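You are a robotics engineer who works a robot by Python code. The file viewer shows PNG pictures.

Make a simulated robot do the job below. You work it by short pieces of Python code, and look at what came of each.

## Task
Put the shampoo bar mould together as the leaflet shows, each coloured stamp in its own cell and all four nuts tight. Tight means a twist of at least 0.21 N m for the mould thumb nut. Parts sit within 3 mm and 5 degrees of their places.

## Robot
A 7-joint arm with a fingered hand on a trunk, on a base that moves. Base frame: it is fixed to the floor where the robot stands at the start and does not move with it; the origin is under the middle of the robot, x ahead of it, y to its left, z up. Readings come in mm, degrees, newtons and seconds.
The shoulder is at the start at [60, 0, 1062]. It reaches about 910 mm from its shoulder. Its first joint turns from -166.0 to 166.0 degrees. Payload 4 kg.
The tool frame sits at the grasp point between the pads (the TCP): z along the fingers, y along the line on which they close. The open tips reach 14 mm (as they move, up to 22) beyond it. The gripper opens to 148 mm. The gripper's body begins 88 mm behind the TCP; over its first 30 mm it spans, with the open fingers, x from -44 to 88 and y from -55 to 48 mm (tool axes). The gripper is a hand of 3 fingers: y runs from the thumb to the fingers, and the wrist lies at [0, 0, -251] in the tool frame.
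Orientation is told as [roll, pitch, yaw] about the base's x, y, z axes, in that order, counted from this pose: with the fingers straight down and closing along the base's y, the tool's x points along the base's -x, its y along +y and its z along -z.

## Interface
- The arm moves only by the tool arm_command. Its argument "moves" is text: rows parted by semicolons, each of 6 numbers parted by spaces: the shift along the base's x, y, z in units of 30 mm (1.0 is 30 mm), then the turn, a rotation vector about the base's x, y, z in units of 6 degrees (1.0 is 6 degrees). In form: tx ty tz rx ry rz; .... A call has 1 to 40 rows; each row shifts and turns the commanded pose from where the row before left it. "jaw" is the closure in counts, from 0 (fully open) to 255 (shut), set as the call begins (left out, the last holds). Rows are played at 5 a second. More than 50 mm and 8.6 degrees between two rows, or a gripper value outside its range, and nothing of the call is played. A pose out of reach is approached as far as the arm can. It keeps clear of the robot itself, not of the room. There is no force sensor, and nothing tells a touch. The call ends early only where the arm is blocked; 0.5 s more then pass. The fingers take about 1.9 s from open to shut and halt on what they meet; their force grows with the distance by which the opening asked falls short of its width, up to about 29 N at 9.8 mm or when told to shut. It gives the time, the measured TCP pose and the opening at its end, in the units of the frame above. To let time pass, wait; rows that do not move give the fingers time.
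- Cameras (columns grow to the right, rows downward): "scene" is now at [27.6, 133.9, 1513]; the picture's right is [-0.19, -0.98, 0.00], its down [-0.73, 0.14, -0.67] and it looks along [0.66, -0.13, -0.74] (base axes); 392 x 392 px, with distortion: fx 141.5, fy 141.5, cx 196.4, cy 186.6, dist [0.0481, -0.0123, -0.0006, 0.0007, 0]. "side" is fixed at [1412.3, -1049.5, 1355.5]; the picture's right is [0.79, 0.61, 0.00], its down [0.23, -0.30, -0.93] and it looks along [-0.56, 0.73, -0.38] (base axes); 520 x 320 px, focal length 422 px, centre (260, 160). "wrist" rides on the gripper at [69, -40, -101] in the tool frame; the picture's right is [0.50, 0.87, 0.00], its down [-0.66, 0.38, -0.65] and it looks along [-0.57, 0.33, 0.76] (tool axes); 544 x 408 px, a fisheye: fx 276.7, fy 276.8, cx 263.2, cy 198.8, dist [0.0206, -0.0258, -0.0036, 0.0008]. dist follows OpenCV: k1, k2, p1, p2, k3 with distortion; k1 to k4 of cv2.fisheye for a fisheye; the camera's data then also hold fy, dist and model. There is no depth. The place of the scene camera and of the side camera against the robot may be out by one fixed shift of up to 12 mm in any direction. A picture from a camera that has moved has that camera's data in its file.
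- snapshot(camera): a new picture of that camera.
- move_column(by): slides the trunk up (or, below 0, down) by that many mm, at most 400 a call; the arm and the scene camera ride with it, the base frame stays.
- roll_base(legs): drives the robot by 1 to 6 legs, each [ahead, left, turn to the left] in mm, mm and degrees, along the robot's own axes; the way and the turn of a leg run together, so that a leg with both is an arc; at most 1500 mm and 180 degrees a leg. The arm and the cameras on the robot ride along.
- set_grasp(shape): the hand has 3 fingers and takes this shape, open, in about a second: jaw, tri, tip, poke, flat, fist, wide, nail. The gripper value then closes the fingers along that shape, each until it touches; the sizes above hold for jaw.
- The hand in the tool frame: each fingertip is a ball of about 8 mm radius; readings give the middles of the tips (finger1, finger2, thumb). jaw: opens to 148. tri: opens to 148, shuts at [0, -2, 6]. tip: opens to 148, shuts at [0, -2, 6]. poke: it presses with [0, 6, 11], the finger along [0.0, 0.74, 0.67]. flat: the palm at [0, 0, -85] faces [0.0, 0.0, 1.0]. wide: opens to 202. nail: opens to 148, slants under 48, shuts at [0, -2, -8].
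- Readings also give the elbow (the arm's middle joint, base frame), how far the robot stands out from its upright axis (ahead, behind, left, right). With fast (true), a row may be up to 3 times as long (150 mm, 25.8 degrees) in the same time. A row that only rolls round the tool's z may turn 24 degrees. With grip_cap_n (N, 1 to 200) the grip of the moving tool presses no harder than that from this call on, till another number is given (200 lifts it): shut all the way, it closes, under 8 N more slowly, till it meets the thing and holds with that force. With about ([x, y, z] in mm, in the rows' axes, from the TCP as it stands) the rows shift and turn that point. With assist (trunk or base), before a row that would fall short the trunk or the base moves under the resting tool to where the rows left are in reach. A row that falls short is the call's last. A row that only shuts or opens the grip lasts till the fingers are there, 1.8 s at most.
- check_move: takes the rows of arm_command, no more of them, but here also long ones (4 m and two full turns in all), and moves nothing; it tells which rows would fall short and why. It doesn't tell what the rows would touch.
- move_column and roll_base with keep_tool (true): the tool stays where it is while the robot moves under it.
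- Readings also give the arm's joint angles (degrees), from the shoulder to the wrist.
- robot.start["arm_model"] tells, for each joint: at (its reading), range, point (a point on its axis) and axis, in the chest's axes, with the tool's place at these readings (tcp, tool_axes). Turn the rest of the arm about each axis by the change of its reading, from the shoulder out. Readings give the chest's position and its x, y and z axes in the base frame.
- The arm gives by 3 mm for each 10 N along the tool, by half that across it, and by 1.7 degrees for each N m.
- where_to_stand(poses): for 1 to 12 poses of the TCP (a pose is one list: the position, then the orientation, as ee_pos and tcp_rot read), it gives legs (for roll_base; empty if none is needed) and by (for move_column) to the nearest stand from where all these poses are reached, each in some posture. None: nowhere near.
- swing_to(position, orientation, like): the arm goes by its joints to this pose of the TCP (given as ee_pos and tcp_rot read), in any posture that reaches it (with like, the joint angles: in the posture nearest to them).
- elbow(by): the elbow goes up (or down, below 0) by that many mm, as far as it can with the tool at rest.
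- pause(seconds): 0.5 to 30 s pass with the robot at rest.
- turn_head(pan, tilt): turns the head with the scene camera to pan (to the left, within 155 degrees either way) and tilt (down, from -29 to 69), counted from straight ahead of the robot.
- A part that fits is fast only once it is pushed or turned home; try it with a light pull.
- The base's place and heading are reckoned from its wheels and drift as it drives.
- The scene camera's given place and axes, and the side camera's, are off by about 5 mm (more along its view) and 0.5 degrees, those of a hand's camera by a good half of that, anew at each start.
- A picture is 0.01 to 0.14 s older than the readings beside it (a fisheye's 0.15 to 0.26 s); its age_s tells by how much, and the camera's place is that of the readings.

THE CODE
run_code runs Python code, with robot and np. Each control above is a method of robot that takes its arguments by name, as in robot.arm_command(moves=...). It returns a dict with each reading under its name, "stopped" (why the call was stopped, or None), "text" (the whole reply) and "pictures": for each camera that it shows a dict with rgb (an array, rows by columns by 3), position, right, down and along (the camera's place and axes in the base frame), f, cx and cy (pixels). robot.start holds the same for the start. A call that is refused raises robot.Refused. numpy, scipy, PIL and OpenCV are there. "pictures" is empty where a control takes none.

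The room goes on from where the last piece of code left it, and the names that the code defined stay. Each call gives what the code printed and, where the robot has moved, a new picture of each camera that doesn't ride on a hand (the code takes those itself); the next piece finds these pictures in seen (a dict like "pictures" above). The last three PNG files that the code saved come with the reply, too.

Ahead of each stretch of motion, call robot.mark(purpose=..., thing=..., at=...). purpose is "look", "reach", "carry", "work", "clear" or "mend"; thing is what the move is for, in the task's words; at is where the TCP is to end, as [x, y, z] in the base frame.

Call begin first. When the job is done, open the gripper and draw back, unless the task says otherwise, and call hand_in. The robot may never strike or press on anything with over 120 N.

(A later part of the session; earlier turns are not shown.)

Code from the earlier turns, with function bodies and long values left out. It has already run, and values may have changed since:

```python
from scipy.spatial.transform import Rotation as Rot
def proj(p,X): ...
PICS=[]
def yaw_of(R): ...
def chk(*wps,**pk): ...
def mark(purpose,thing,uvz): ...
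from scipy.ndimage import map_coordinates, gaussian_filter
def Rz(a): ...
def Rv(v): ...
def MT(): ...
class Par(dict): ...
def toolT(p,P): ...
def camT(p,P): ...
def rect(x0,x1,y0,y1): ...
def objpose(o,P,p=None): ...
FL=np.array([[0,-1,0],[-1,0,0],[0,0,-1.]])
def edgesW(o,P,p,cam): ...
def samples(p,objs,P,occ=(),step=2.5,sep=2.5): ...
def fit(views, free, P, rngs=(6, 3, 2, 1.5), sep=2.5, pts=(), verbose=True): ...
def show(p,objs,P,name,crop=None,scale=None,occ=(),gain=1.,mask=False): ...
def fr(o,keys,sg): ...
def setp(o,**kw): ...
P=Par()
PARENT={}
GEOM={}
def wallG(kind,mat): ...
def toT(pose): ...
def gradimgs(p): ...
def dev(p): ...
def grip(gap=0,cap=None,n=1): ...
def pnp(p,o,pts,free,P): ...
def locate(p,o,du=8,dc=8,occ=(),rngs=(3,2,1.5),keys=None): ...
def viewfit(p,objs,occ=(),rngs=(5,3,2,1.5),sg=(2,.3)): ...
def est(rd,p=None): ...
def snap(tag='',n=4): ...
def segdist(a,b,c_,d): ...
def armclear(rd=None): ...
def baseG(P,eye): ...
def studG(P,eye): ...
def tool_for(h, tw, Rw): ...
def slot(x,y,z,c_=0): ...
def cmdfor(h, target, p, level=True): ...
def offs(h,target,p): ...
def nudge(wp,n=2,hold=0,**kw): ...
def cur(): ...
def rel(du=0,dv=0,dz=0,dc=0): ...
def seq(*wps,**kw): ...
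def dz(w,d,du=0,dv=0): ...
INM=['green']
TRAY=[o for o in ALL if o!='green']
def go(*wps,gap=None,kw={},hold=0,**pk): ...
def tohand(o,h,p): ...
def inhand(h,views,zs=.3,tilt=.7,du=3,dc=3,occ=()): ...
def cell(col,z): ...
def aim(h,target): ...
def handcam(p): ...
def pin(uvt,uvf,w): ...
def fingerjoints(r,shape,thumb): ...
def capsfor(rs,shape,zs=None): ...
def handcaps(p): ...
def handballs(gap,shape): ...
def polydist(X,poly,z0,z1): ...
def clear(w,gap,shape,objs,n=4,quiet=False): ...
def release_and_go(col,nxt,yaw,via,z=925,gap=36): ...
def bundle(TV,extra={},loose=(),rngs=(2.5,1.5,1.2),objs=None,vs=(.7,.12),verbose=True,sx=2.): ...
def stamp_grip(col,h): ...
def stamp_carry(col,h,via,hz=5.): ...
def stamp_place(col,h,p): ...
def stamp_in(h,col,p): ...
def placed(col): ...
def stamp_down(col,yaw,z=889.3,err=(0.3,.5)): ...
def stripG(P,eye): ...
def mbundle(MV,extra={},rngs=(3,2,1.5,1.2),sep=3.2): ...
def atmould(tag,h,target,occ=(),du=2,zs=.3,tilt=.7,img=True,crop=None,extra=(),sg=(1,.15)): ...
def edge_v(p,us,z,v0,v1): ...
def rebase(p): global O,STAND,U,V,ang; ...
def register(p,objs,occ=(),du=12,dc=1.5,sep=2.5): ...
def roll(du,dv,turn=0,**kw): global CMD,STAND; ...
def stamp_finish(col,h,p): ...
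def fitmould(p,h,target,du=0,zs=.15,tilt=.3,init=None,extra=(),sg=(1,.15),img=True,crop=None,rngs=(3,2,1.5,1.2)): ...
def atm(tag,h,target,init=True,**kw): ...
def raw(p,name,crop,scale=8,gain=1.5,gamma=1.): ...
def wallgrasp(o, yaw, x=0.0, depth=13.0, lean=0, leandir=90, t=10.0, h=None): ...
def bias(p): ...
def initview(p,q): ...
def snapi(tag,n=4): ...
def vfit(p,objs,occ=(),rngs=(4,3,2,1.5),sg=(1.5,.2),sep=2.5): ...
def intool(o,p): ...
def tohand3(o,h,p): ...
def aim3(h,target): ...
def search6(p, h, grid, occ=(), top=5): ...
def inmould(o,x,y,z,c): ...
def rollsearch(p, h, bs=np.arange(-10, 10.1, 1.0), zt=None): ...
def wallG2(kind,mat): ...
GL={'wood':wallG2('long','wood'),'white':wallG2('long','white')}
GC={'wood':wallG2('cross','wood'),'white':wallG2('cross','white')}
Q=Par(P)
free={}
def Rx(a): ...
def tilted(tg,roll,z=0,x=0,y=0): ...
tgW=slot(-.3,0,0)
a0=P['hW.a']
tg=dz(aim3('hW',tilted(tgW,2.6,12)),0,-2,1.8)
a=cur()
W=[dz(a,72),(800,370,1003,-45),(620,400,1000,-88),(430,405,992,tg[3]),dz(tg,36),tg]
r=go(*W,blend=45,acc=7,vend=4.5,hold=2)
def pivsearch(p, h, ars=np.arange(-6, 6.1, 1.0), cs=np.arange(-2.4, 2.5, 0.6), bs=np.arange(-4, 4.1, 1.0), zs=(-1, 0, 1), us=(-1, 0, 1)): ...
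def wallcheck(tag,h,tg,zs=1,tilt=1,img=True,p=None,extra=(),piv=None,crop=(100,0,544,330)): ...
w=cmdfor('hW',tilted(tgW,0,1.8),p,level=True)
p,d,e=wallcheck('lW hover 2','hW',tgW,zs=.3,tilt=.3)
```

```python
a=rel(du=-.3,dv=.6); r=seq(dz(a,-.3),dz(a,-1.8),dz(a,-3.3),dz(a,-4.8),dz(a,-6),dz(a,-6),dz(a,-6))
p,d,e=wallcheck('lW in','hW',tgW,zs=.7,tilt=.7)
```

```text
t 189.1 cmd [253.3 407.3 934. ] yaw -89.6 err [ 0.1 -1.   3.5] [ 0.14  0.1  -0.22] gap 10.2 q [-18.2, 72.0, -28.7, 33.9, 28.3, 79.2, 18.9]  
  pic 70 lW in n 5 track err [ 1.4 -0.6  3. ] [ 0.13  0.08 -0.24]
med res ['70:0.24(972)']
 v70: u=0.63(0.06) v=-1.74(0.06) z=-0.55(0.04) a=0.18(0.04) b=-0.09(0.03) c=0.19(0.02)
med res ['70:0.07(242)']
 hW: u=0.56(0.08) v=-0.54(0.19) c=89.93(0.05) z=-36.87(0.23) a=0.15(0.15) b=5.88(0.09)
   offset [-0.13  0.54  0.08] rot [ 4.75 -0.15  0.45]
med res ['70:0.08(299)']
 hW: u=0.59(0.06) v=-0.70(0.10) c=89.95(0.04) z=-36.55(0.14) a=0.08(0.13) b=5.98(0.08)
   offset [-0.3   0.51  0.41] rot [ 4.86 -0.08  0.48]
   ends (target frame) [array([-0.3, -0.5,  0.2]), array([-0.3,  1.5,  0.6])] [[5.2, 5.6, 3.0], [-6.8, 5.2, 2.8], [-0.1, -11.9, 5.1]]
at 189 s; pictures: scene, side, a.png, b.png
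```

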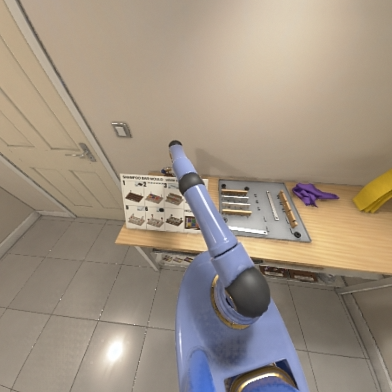

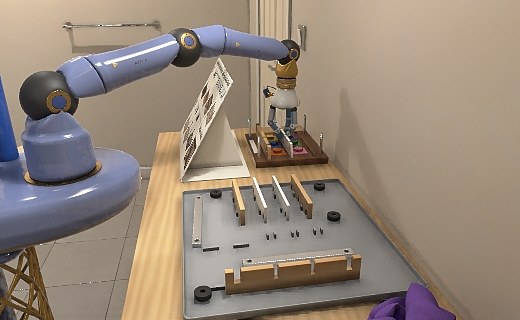

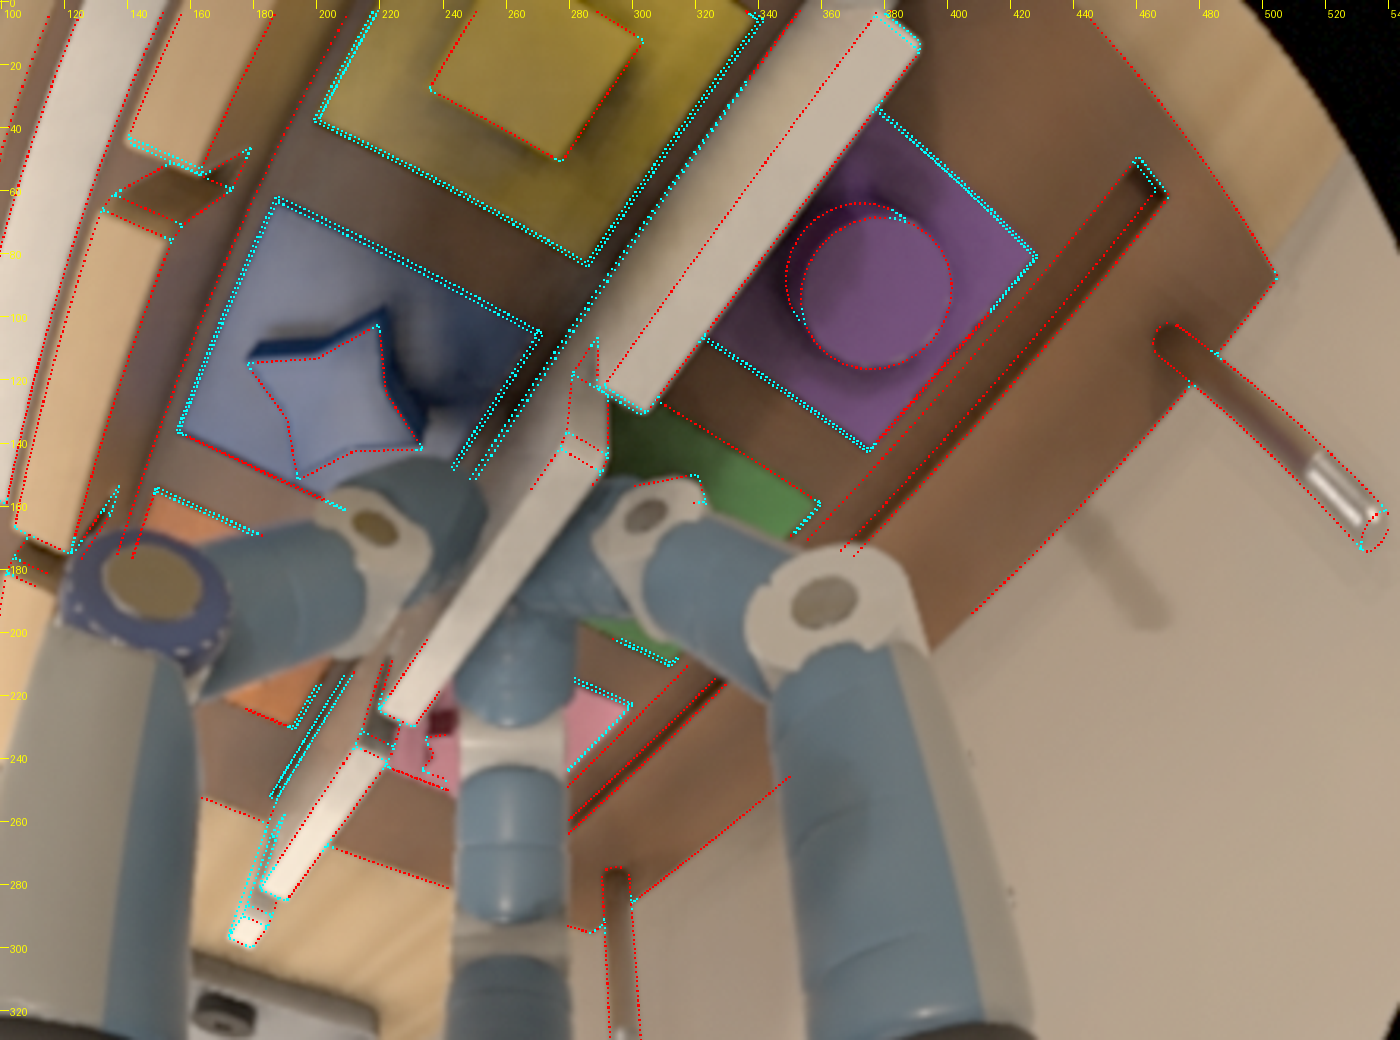

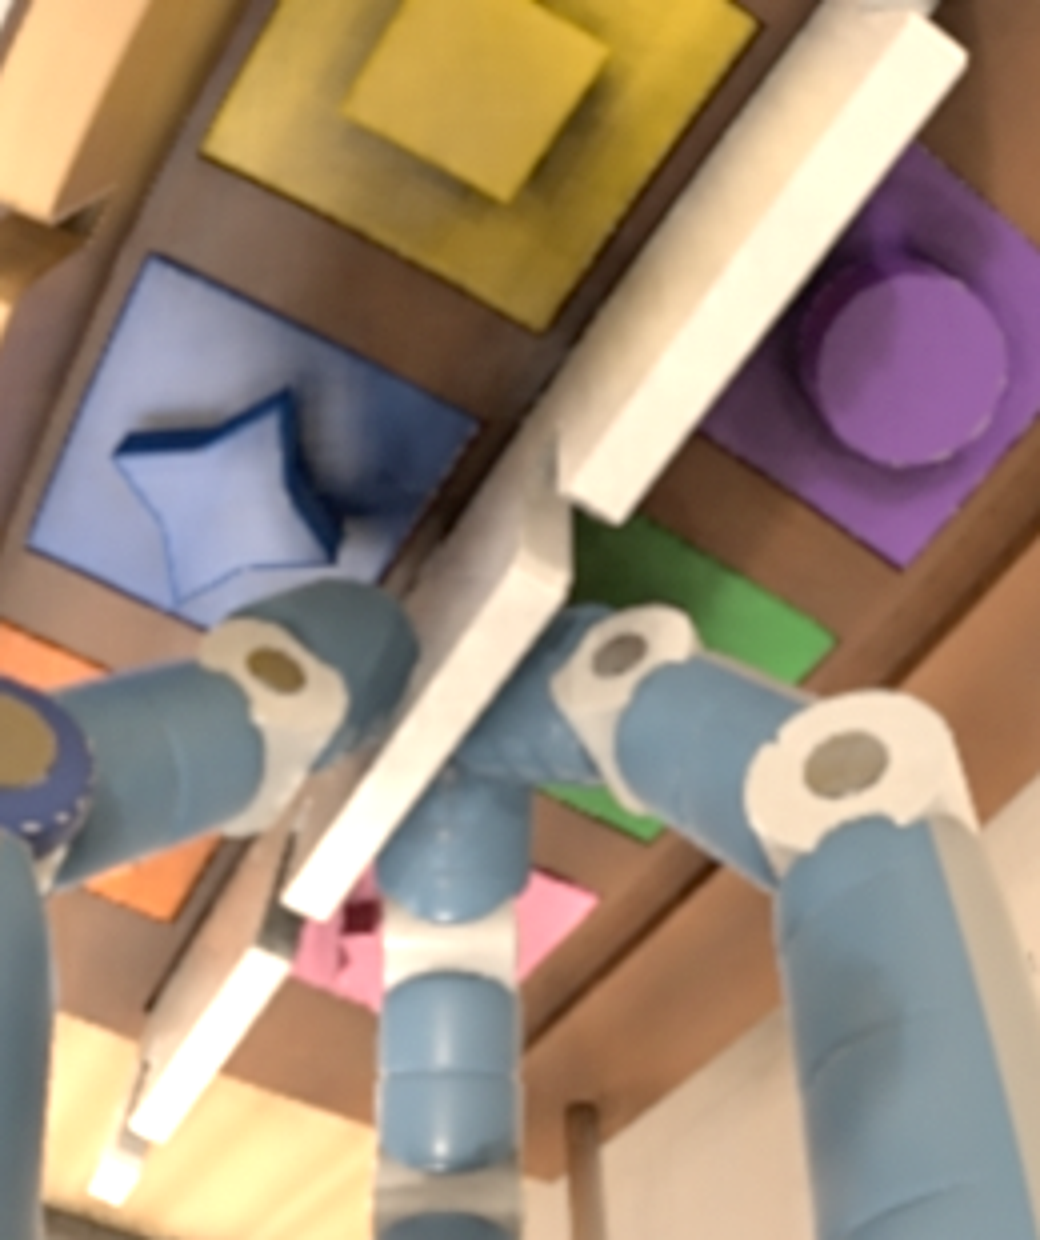

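```python
a=rel(dz=5.6,dv=-.2,dc=-.2); r=seq(dz(a,-2),a,a,a)
p,d,e=wallcheck('lW hover 3','hW',tgW,zs=.7,tilt=.7)
raw(p,'b.png',(170,0,370,270),5,2.4,.7)
```

```text
t 190.0 cmd [253.3 407.1 939.6] yaw -89.8 err [-0.2  0.1 -1.3] [-0.06 -0.1   0.08] gap 9.9 q [-18.0, 72.1, -28.6, 33.2, 28.2, 79.9, 19.1]  
  pic 71 lW hover 3 n 2 track err [ 0.5  0.5 -1.6] [-0.1  -0.05 -0.02]
med res ['71:0.19(882)']
 v71: u=1.04(0.07) v=-1.91(0.06) z=-0.48(0.04) a=0.04(0.04) b=-0.11(0.03) c=0.06(0.02)
med res ['71:0.10(223)']
 hW: u=0.65(0.23) v=-0.51(0.17) c=89.78(0.05) z=-37.14(0.22) a=0.31(0.14) b=5.26(0.31)
   offset [-0.44  0.87  0.92] rot [ 3.77 -0.47  0.19]
med res ['71:0.12(265)']
 hW: u=1.13(0.13) v=-0.51(0.10) c=89.76(0.04) z=-37.29(0.14) a=0.36(0.12) b=4.58(0.18)
   offset [-0.44  0.37  0.78] rot [ 3.09 -0.52  0.17]
   ends (target frame) [array([-0.4,  0. , -0.3]), array([-0.4,  0.7,  1.8])] [[5.2, 5.6, 3.0], [-6.8, 5.2, 2.8], [-0.1, -11.9, 5.1]]
at 190 s; pictures: scene, side, a.png, b.png
```

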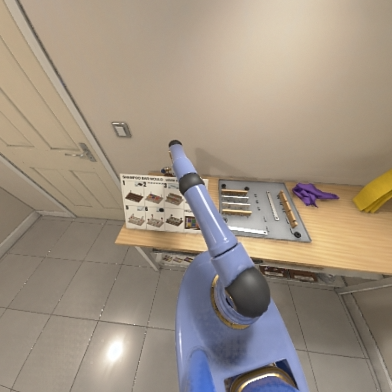

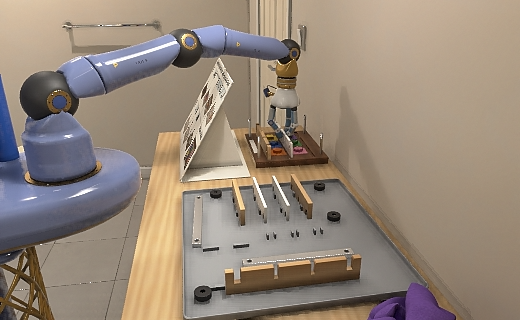

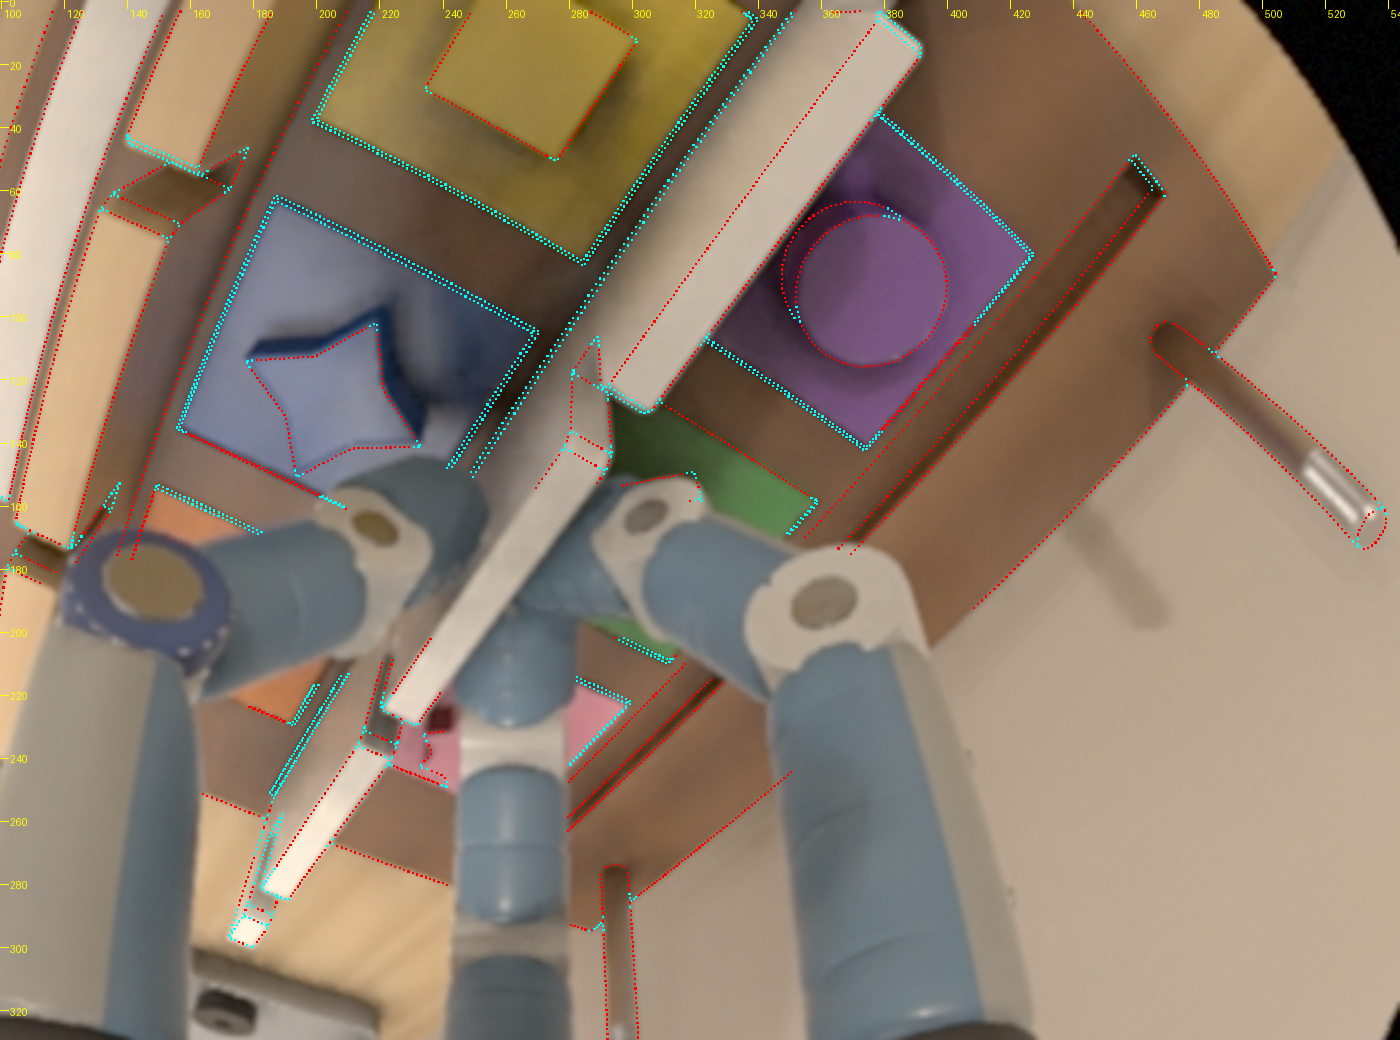

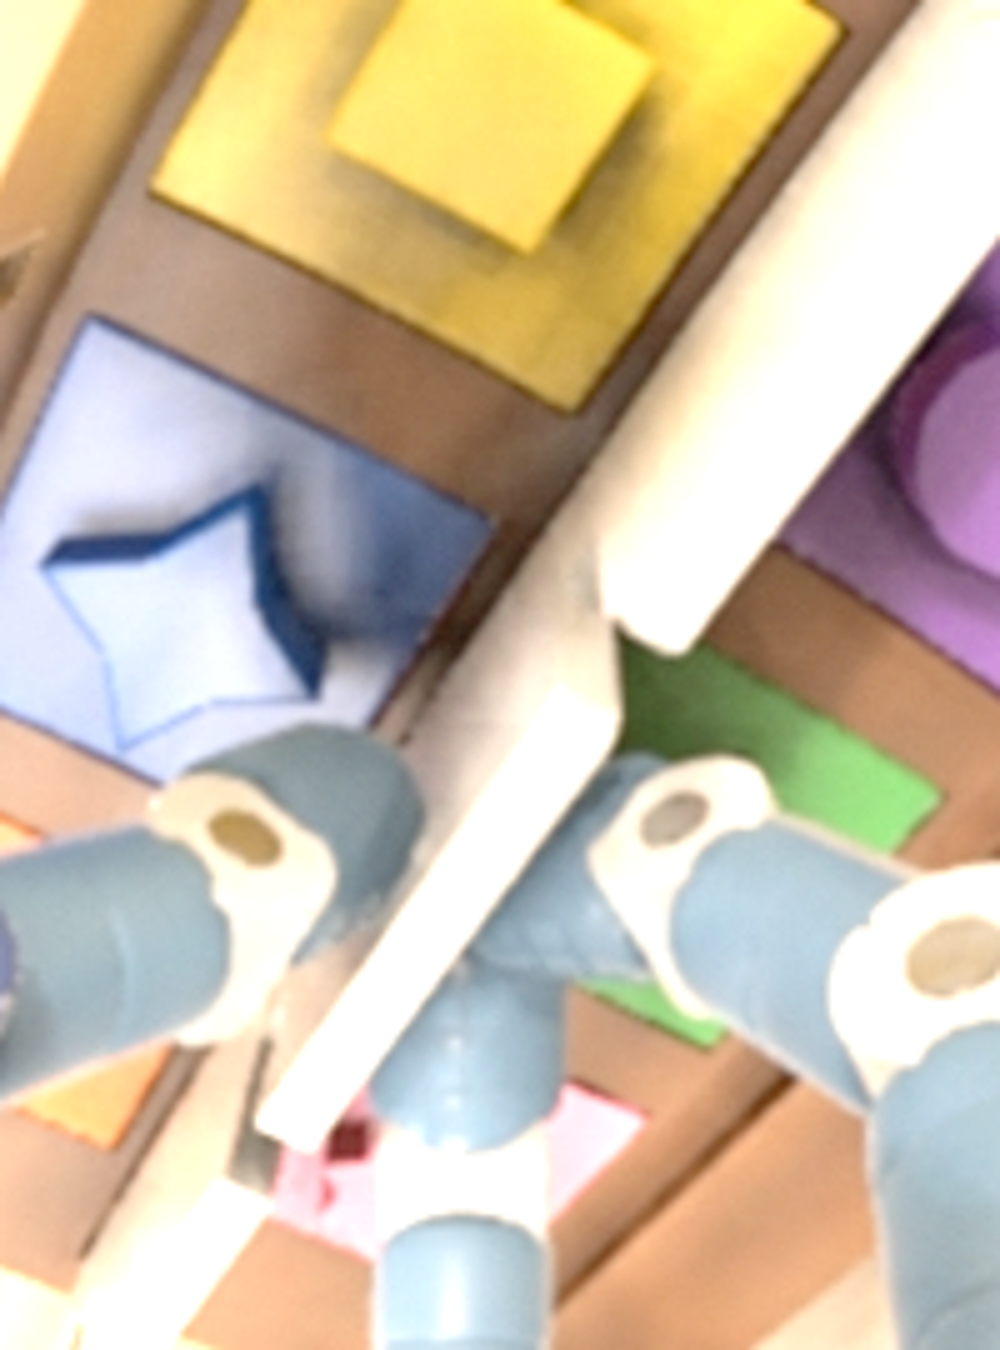

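```python
a=rel(dv=-.35,dc=-.17); r=seq(a,dz(a,-.8),dz(a,-1.7),dz(a,-2.6),dz(a,-2.6),dz(a,-2.6))
p,d,e=wallcheck('lW try 2','hW',tgW,zs=.7,tilt=.7,img=False)
if d[2]<-1.0:
    a=rel(dz=min(-.5,-4.6-d[2])); r=seq(dz(a,1.5),a,a,a)
    p,d,e=wallcheck('lW in','hW',tgW,zs=.7,tilt=.7,img=False)
show(p,['base','studs','strip','hW']+INM,P,'a.png',crop=(100,0,544,330),gain=1.5)
```

```text
t 191.3 cmd [253.3 406.7 937. ] yaw -90.0 err [-1.3 -1.2 -0.8] [-0.06 -0.1   0.25] gap 9.9 q [-18.4, 71.8, -28.6, 34.4, 28.2, 79.1, 18.9]  
  pic 72 lW try 2 n 5 track err [ 0.6 -0.3 -0.8] [-0.05 -0.05  0.19]
med res ['72:0.20(953)']
 v72: u=0.81(0.06) v=-1.74(0.06) z=-0.69(0.04) a=0.03(0.04) b=-0.10(0.03) c=-0.01(0.02)
med res ['72:0.08(315)']
 hW: u=0.51(0.06) v=-0.42(0.15) c=89.54(0.04) z=-37.35(0.19) a=0.33(0.13) b=5.48(0.07)
   offset [-0.49  0.09 -1.31] rot [ 4.02 -0.46 -0.07]
med res ['72:0.09(353)']
 hW: u=0.53(0.05) v=-0.45(0.09) c=89.53(0.04) z=-37.29(0.13) a=0.34(0.12) b=5.50(0.06)
   offset [-0.52  0.07 -1.24] rot [ 4.04 -0.47 -0.08]
   ends (target frame) [array([-0.5,  0.3, -2.2]), array([-0.5, -0.1, -0.3])] [[5.2, 5.6, 3.0], [-6.8, 5.2, 2.8], [-0.1, -11.9, 5.1]]
t 192.2 cmd [253.3 406.7 933.7] yaw -90.0 err [ 0.5 -0.8 -0.9] [-0.06 -0.1   0.25] gap 9.9 q [-18.3, 72.1, -28.5, 34.1, 28.2, 79.0, 18.9]  
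  pic 73 lW in n 5 track err [ 1.  -0.2 -0.7] [-0.04 -0.05  0.19]
med res ['73:0.20(1020)']
 v73: u=0.66(0.05) v=-1.62(0.04) z=-0.39(0.04) a=0.06(0.03) b=-0.09(0.03) c=0.01(0.02)
med res ['73:0.07(221)']
 hW: u=0.71(0.21) v=-0.49(0.14) c=89.52(0.05) z=-37.35(0.19) a=-0.01(0.13) b=5.13(0.29)
   offset [-0.39  0.1  -4.23] rot [ 3.71 -0.11 -0.07]
med res ['73:0.09(253)']
 hW: u=0.84(0.19) v=-0.55(0.10) c=89.52(0.04) z=-37.31(0.15) a=-0.02(0.12) b=4.99(0.27)
   offset [-0.45 -0.03 -4.18] rot [ 3.57 -0.1  -0.08]
   ends (target frame) [array([-0.5,  0.1, -4.4]), array([-0.5, -0.2, -4. ])] [[5.2, 5.6, 3.0], [-6.8, 5.2, 2.8], [-0.1, -11.9, 5.1]]
at 192 s; pictures: scene, side, a.png
```

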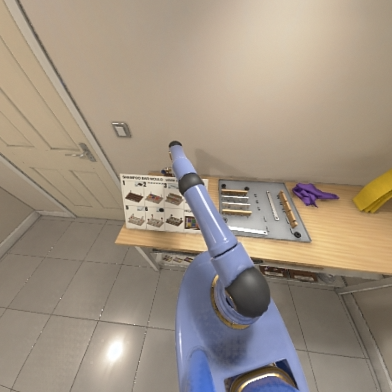

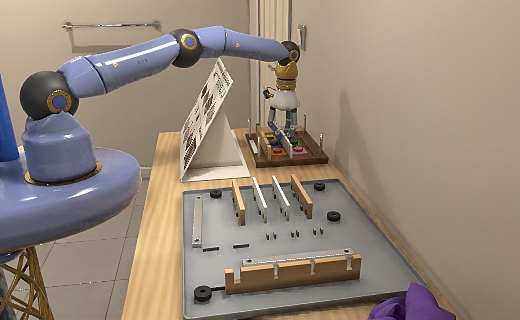

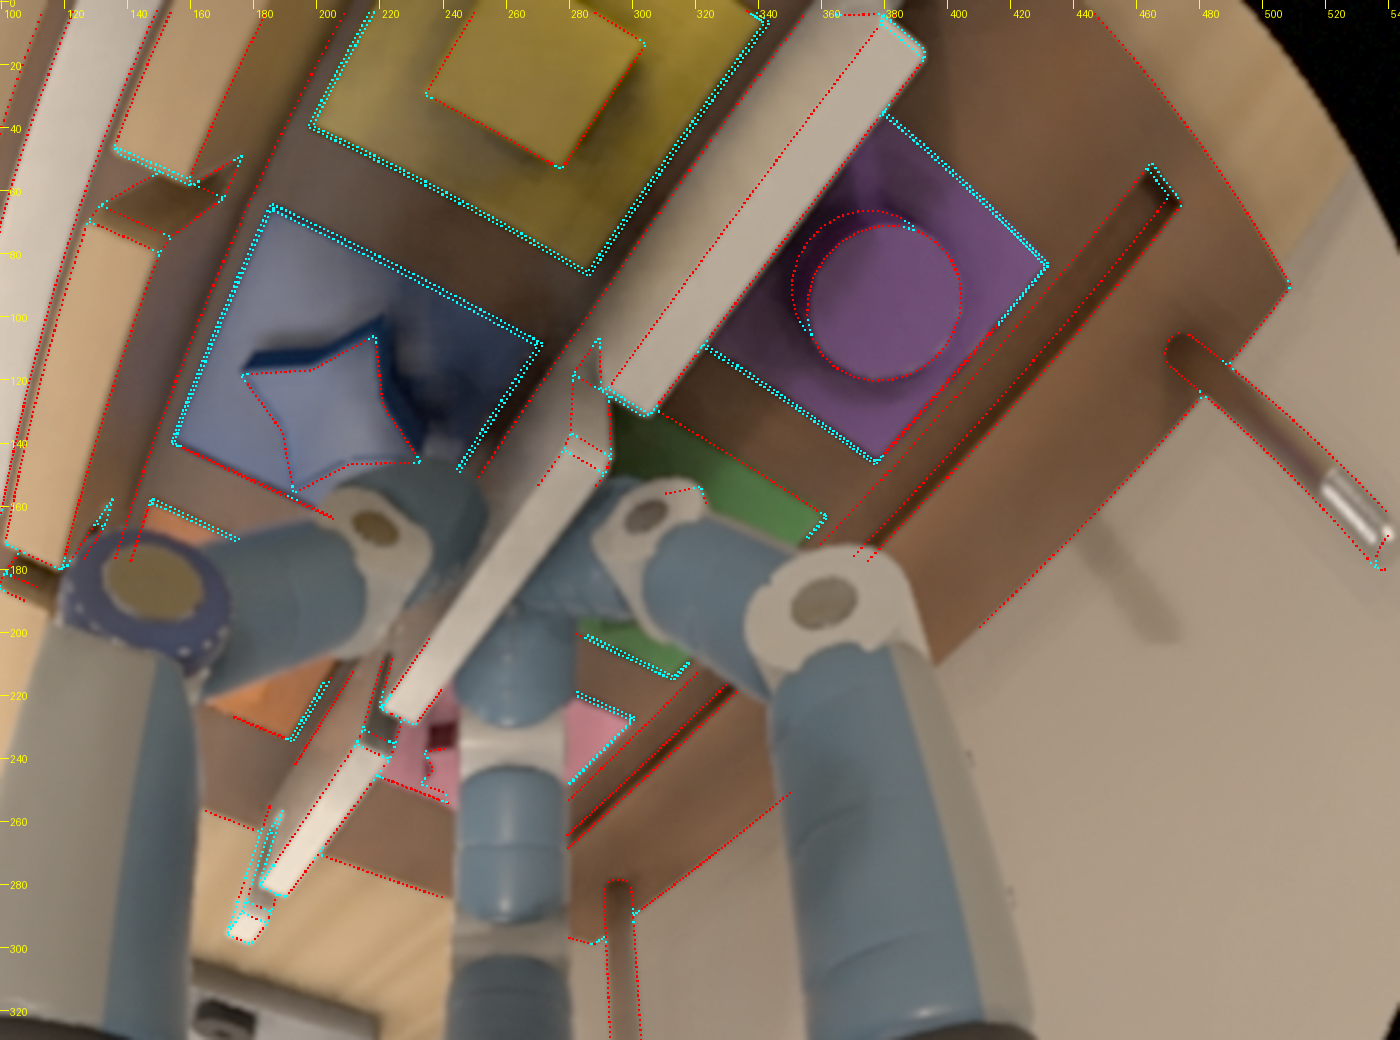

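```python
a=cur(); mark('clear','long wall (white, middle)',dz(a,60)[:3]); grip(36,n=2)
inmould('lW',-.7,0,-4.5,0)
p=snapi('lW free'); fitmould(p,None,None,img=False)
fit([(p,['lW','lA'],['base'])],{**fr('lW','uv',1),**fr('lW','z',.3),**fr('lW','a',1),**fr('lW','bc',.2),**fr('lA','uv',1),**fr('lA','z',.3),**fr('lA','a',.5),**fr('lA','bc',.2)},P,rngs=(3,2,1.5,1.2),sep=1.8)
show(p,['base','studs','strip']+INM,P,'a.png',crop=(40,0,544,330),gain=1.5)
for S in (330,360,390,420):
    print(S,[round(np.hypot(u-S,v+166.5)) for u,v in ((255,474),(255,483),(157,403),(157,436),(353,436),(616,368),(616,217),(660,122),(840,306),(917,124),(706,421),(156,498),(354,498))])
```

```text
t 193.8 cmd [253.3 406.7 933.7] yaw -90.0 err [ 0.1 -0.9 -1.4] [-0.06 -0.1   0.25] gap 36.0 q [-18.3, 72.3, -28.5, 34.0, 28.2, 79.0, 19.0]  
   tips [[21.9, 12.7, 6.1], [-22.1, 13.4, 5.2], [-0.1, -25.5, 7.0]]
  pic 74 lW free n 5 track err [ 0.7 -0.5 -1.7] [-0.08 -0.08  0.18]
med res ['74:0.20(1008)']
 v74: u=0.51(0.06) v=-1.60(0.05) z=0.27(0.04) a=0.08(0.03) b=-0.07(0.03) c=0.05(0.02)
med res ['74:0.15(458)']
 lW: u=-0.73(0.09) v=0.12(0.19) z=-4.32(0.12) a=0.49(0.25) b=-0.03(0.10) c=-0.02(0.04)
 lA: u=0.28(0.21) v=-66.36(0.25) z=-5.01(0.26) a=0.71(0.30) b=-0.08(0.18) c=-0.00(0.08)
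330 [645, 654, 595, 627, 603, 606, 478, 438, 695, 655, 698, 687, 665]
360 [649, 658, 605, 636, 603, 593, 461, 416, 674, 628, 682, 695, 665]
390 [655, 663, 615, 646, 604, 580, 445, 395, 652, 602, 667, 704, 665]
420 [661, 670, 627, 657, 606, 569, 431, 375, 632, 576, 653, 715, 668]
at 194 s; pictures: scene, side, a.png
```

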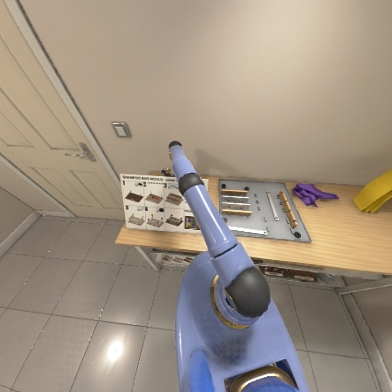

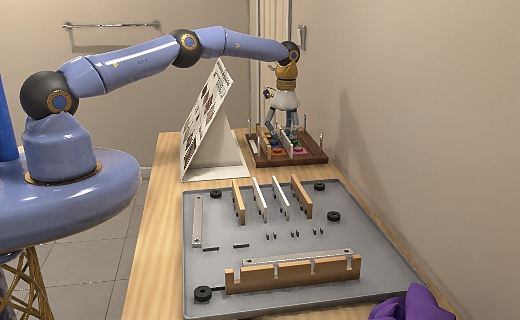

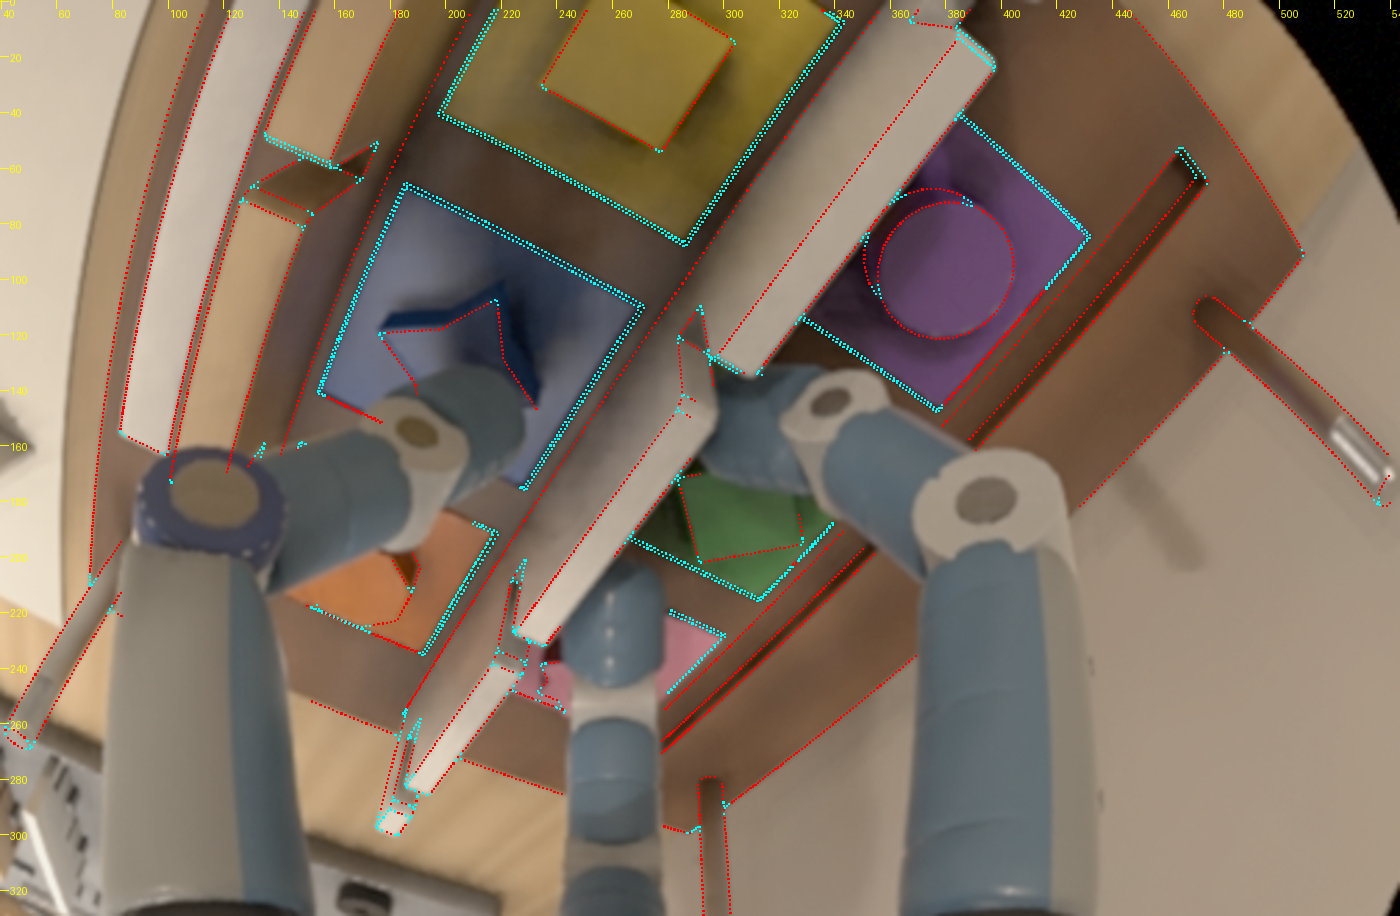

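```python
Q=Par(P); fit([(PICS[63],['lA'],['base'])],{**fr('lA','uv',1),**fr('lA','z',.3),**fr('lA','a',.5),**fr('lA','bc',.2)},Q,rngs=(2,1.5,1.2),sep=1.8)
setp('lA',u=(P['lA.u']+Q['lA.u'])/2,v=-P['mb.gy'],z=-4.6,a=0,b=0,c=0); setp('lW',v=0,z=-4.6,a=0,b=0,c=0)
gB=wallgrasp('lB',P['lB.c']-90,depth=13,t=10.2); clear(gB,48,'jaw',['lB','barB','nut4'])
a=cur(); go(dz(a,34),vmax=16,acc=8,vend=16)
mark('reach','long wall (wood, back)',gB[:3])
hv=dz(gB,32,-3.5,.8)
r=go((258,405,1000,a[3]),(520,370,1003,-86),(860,290,990,-10),dz(hv,22),hv,gap=48,blend=40,acc=12,vend=5,hold=2); armclear()
p=snapi('lB hover'); initview(p,PICS[65])
vfit(p,['lB','barB','nut4'],rngs=(5,3,2,1.5)); fit([(p,['lB'],['barB'])],fr('lB','uvc',1),P,rngs=(2,1.5,1.2))
show(p,['lB','barB','nut4'],P,'a.png',crop=(0,0,544,408),gain=1.3); print(bias(p))
```

```text
med res ['63:0.20(245)']
 lA: u=0.03(0.12) v=-66.75(0.20) z=-4.58(0.14) a=0.30(0.26) b=-0.10(0.10) c=-0.06(0.04)
   clear [(6.4, 'lB', 'f1.2'), (11.9, 'pin', 'f1.2'), (13.3, 'pin', 'f0.2'), (16.5, 'pin', 'f1.2')]
t 195.0 cmd [253.3 406.7 967.7] yaw -90.0 err [ 2.2 -0.5 -0.4] [-0.06 -0.1   0.25] gap 36.6 q [-17.9, 69.7, -28.6, 32.7, 27.5, 82.5, 19.4]  
t 200.9 cmd [901.1 281.4 952.7] yaw 0.9 err [ 0.6 -1.2 -1.1] [-0.3   0.2   0.07] gap 48.5 q [45.3, 49.8, -16.5, 73.6, 14.7, 58.9, -138.1]  
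   elbow [ 695.   74. 1342.] axis distance to leaflet top: upper 338 fore 353 hand 463
  pic 75 lB hover n 4 track err [ 1.4 -0.3 -0.3] [-0.26  0.18  0.11]
med res ['75:0.21(512)']
 v75: u=2.32(0.05) v=-2.33(0.14) z=0.01(0.15) a=-0.04(0.08) b=-0.10(0.05) c=0.11(0.03)
med res ['75:0.22(337)']
 lB: u=909.17(0.03) v=280.87(0.11) c=90.88(0.03)
[ 3.7  -2.61 -0.29]
at 201 s; pictures: scene, side, a.png
```

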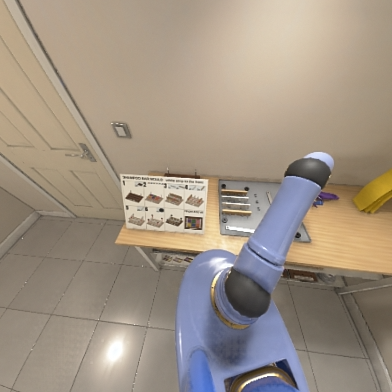

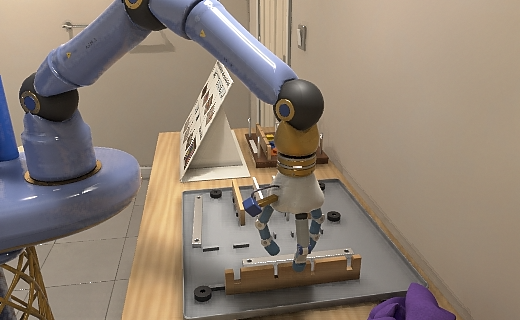

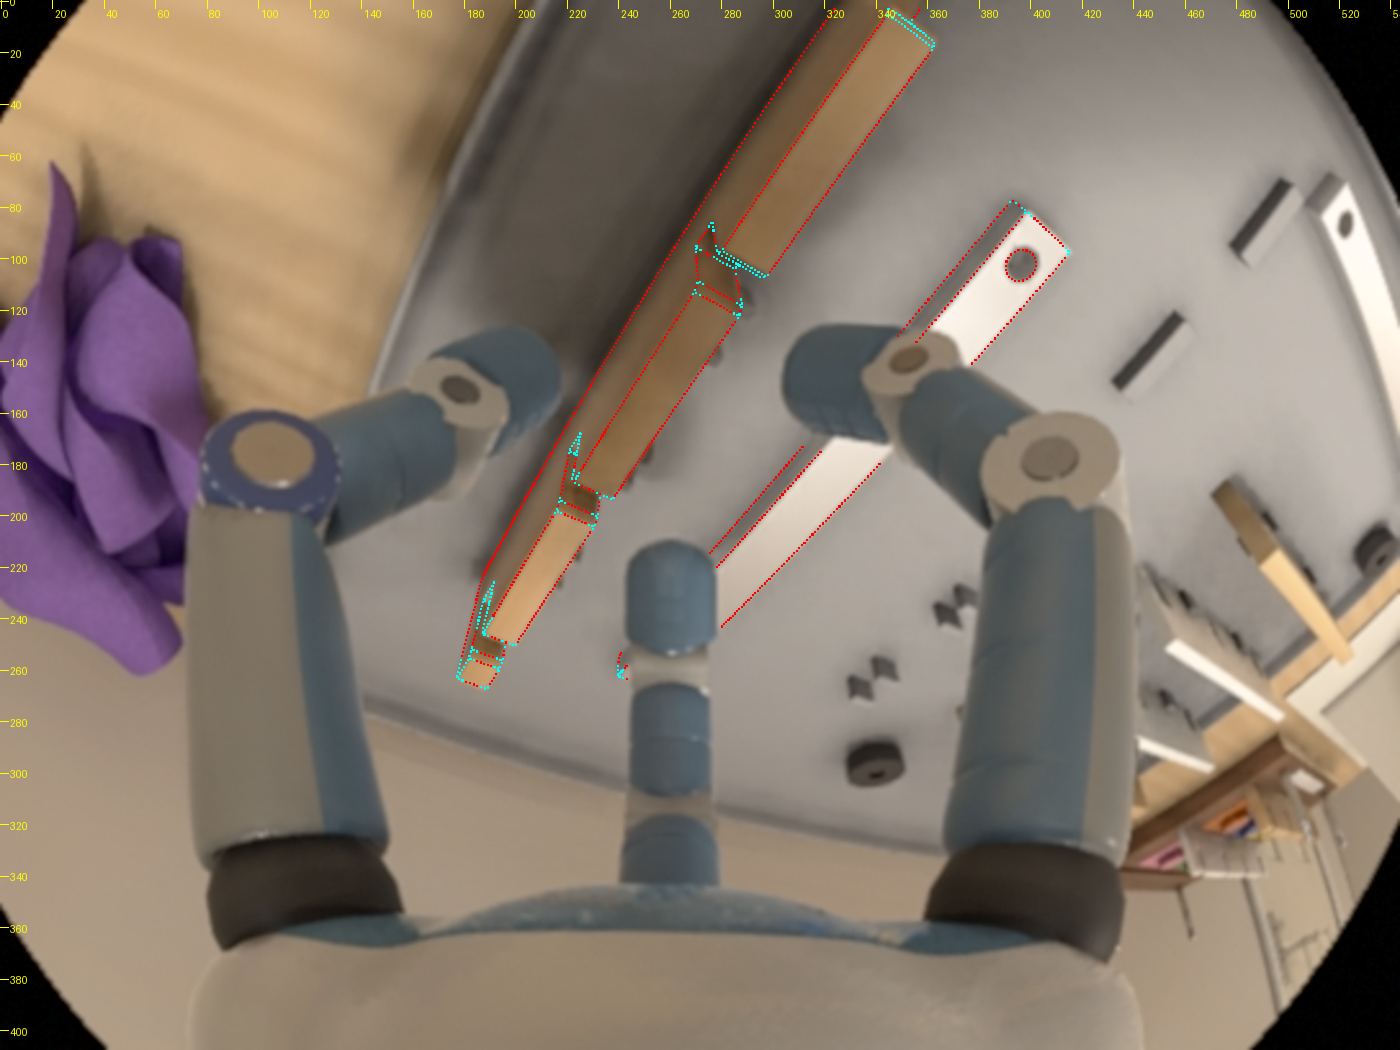

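```python
gB=dz(wallgrasp('lB',P['lB.c']-90,depth=13,t=10.2),0,-.8); b=bias(p)
w=dz(gB,-b[2],-b[0],-b[1]); go(dz(w,14),w,vmax=12,acc=7,vend=4,hold=1)
p=snapi('lB down'); vfit(p,['lB','barB']); e=toolT(p,P)[0]-gB[:3]; print(e)
if np.abs(e).max()<3:
    r=grip(10.5,12,n=3)
    p=snapi('lB gripped'); vfit(p,['barB'],occ=['lB'],sg=(.7,.1))
    tohand3('lB','hB',p); pivsearch(p,'hB',ars=[-1,0,1],bs=np.arange(-8,8.1,1),us=(-3,-2,-1,0,1,2,3)); inhand('hB',[p],zs=.5,tilt=1,du=0)
    show(p,['hB','barB'],P,'a.png',crop=(100,0,500,330),gain=1.3)
```

```text
t 202.2 cmd [900.1 283.4 921. ] yaw 0.9 err [-0.4 -2.8 -1.1] [-0.3   0.2   0.06] gap 48.5 q [45.5, 52.6, -15.6, 74.4, 15.1, 55.3, -138.1]  
  pic 76 lB down n 5 track err [ 0.1 -1.5 -0.9] [-0.25  0.2   0.1 ]
med res ['76:0.22(636)']
 v76: u=3.67(0.04) v=-1.80(0.08) z=1.07(0.10) a=0.01(0.06) b=-0.09(0.04) c=0.05(0.03)
[ 0.07 -0.66  0.46]
t 204.2 cmd [900.1 283.4 921. ] yaw 0.9 err [ 0.1 -0.9 -0.7] [-0.3   0.2   0.06] gap 15.3 q [45.5, 52.6, -15.6, 74.4, 15.1, 55.2, -138.1]  
   tips [[7.2, 5.8, 2.7], [-6.3, 5.9, 3.1], [-0.3, -14.9, 4.8]]
  pic 77 lB gripped n 5 track err [ 0.5 -0.7 -1. ] [-0.23  0.16  0.1 ]
med res ['77:0.15(191)']
 v77: u=3.88(0.30) v=-2.32(0.16) z=0.81(0.40) a=0.01(0.08) b=-0.05(0.10) c=0.08(0.07)
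   pivsearch 0.465 pitch 1 roll 1.0 yaw 0.0 [0 0 1]
med res ['77:0.18(345)']
 hB: u=4.00(0.07) v=0.74(0.22) c=89.82(0.04) z=-36.56(0.22) a=0.24(0.12) b=0.83(0.09)
at 204 s; pictures: scene, side, a.png
```

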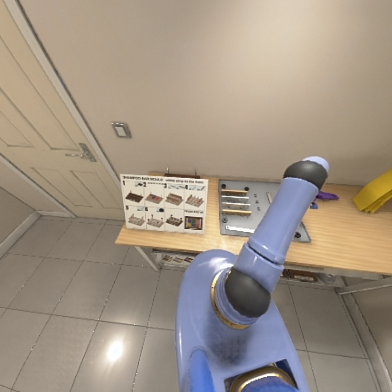

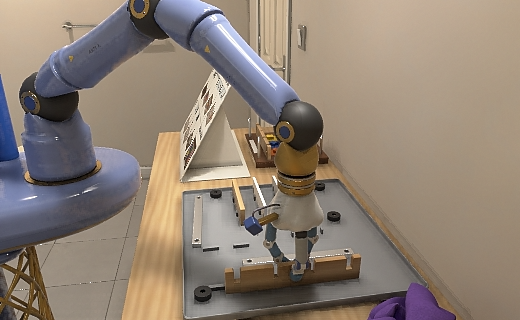

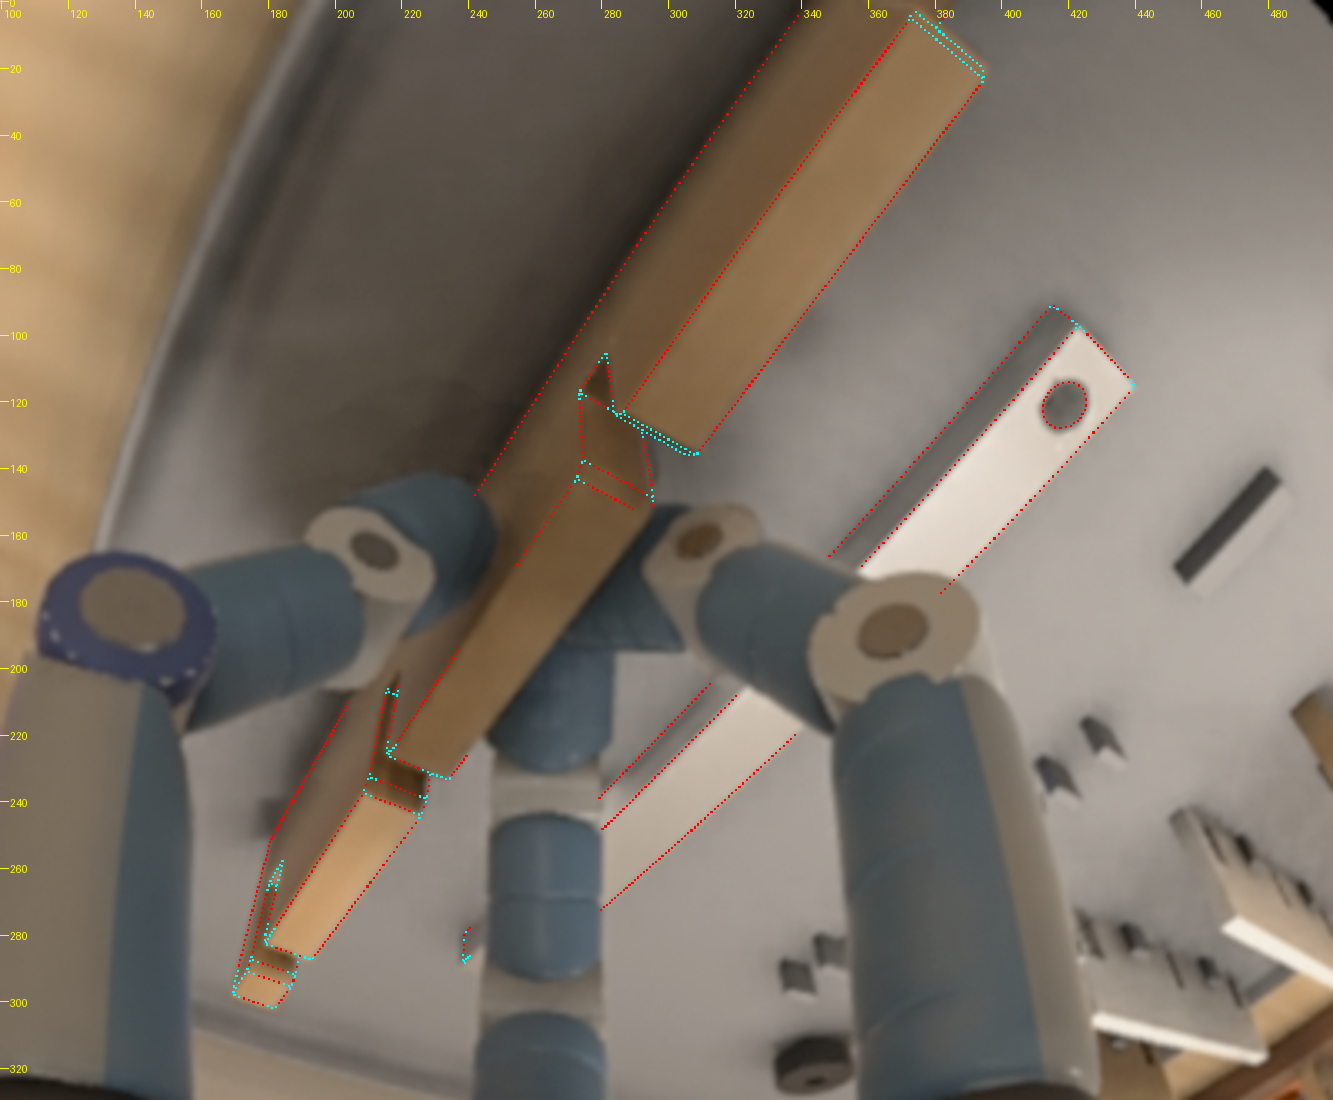

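```python
TRAY.remove('lB'); tgB=slot(-.4,P['mb.gy'],0)
tg=aim3('hB',tilted(tgB,.8,-4.6)); mark('carry','long wall (wood, back)',tg[:3]); a=cur()
r=go(dz(a,66),(860,335,1003,-40),blend=40,acc=7,vend=10); print(r['fingertips'])
r=roll(-151,0)
W=[(560,400,1003,-88),(400,440,1000,-90),(254,456,990,-90)]
print(chk(*W,(254,474,960,-90),(254,474,932,-90),blend=45))
```

```text
t 206.8 cmd [ 860.  335. 1003.] yaw -40.0 err [ 0.1  0.9 -0.9] [-0.2  -0.09  0.24] gap 14.1 q [35.4, 51.2, -25.2, 63.7, 20.7, 69.3, -92.9]  
[[6.0, 6.4, 2.2], [-6.0, 6.1, 4.0], [-0.3, -14.9, 4.8]]
rolled: t 208.6 shoulder [ 402.6 -165.1 1148.5] heading 64.08 tcp [ 711.4  336.7 1000.4] None {}
every row is in reach
fingertips at the last pose, as now bent (base frame): [[742.0, 63.0, 930.0], [751.0, 55.0, 930.0], [733.0, 43.0, 928.0]]
at 209 s; pictures: scene, side
```

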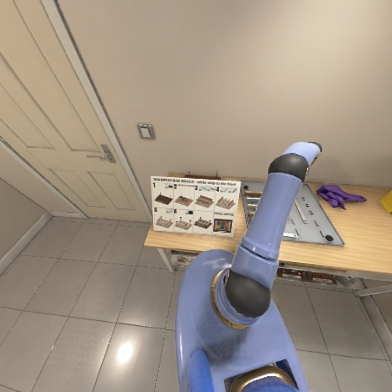

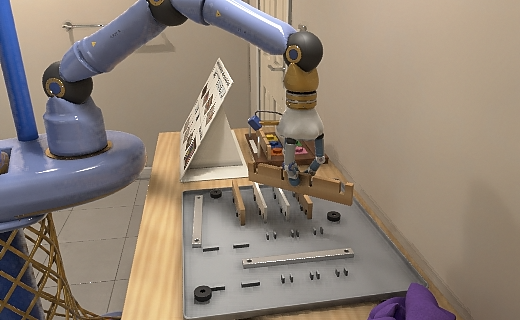

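```python
p=snap('lB after roll')
pivsearch(p,'hB',ars=np.arange(-12,12.1,1.),bs=np.arange(-3,6.1,1)); inhand('hB',[p],zs=1,tilt=1,du=0)
register(p,['c2','c3','c4','nut3','barB','nut2'],occ=['hB'])
show(p,['hB','c1','c2','c3','c4','nut3','barB','nut2'],P,'a.png',crop=(0,0,544,408),gain=1.3)
```

```text
pic 78 lB after roll n 5 track err [ 0.5  0.2 -0. ] [-0.08  0.18 -0.  ]
   pivsearch 0.481 pitch 0.0 roll 3.0 yaw 0.0 [ 0  0 -1]
med res ['78:0.22(331)']
 hB: u=2.54(0.07) v=0.59(0.26) c=90.20(0.05) z=-36.87(0.28) a=0.22(0.13) b=3.72(0.10)
   coarse 0.63 [ 2. -2.] 0.0
   coarse 0.67 [-0.4  0.3] 0.0
med res ['78:0.14(711)']
 s9: u=1.06(0.20) v=-1.91(0.12) c=-0.04(0.03)
 v78: z=1.01(0.10) a=-0.05(0.06) b=-0.08(0.05)
   rebased by [ 1.1 -1.9] -0.04 shoulder [ 403.4 -166.9 1148.5]
at 209 s; pictures: a.png
```

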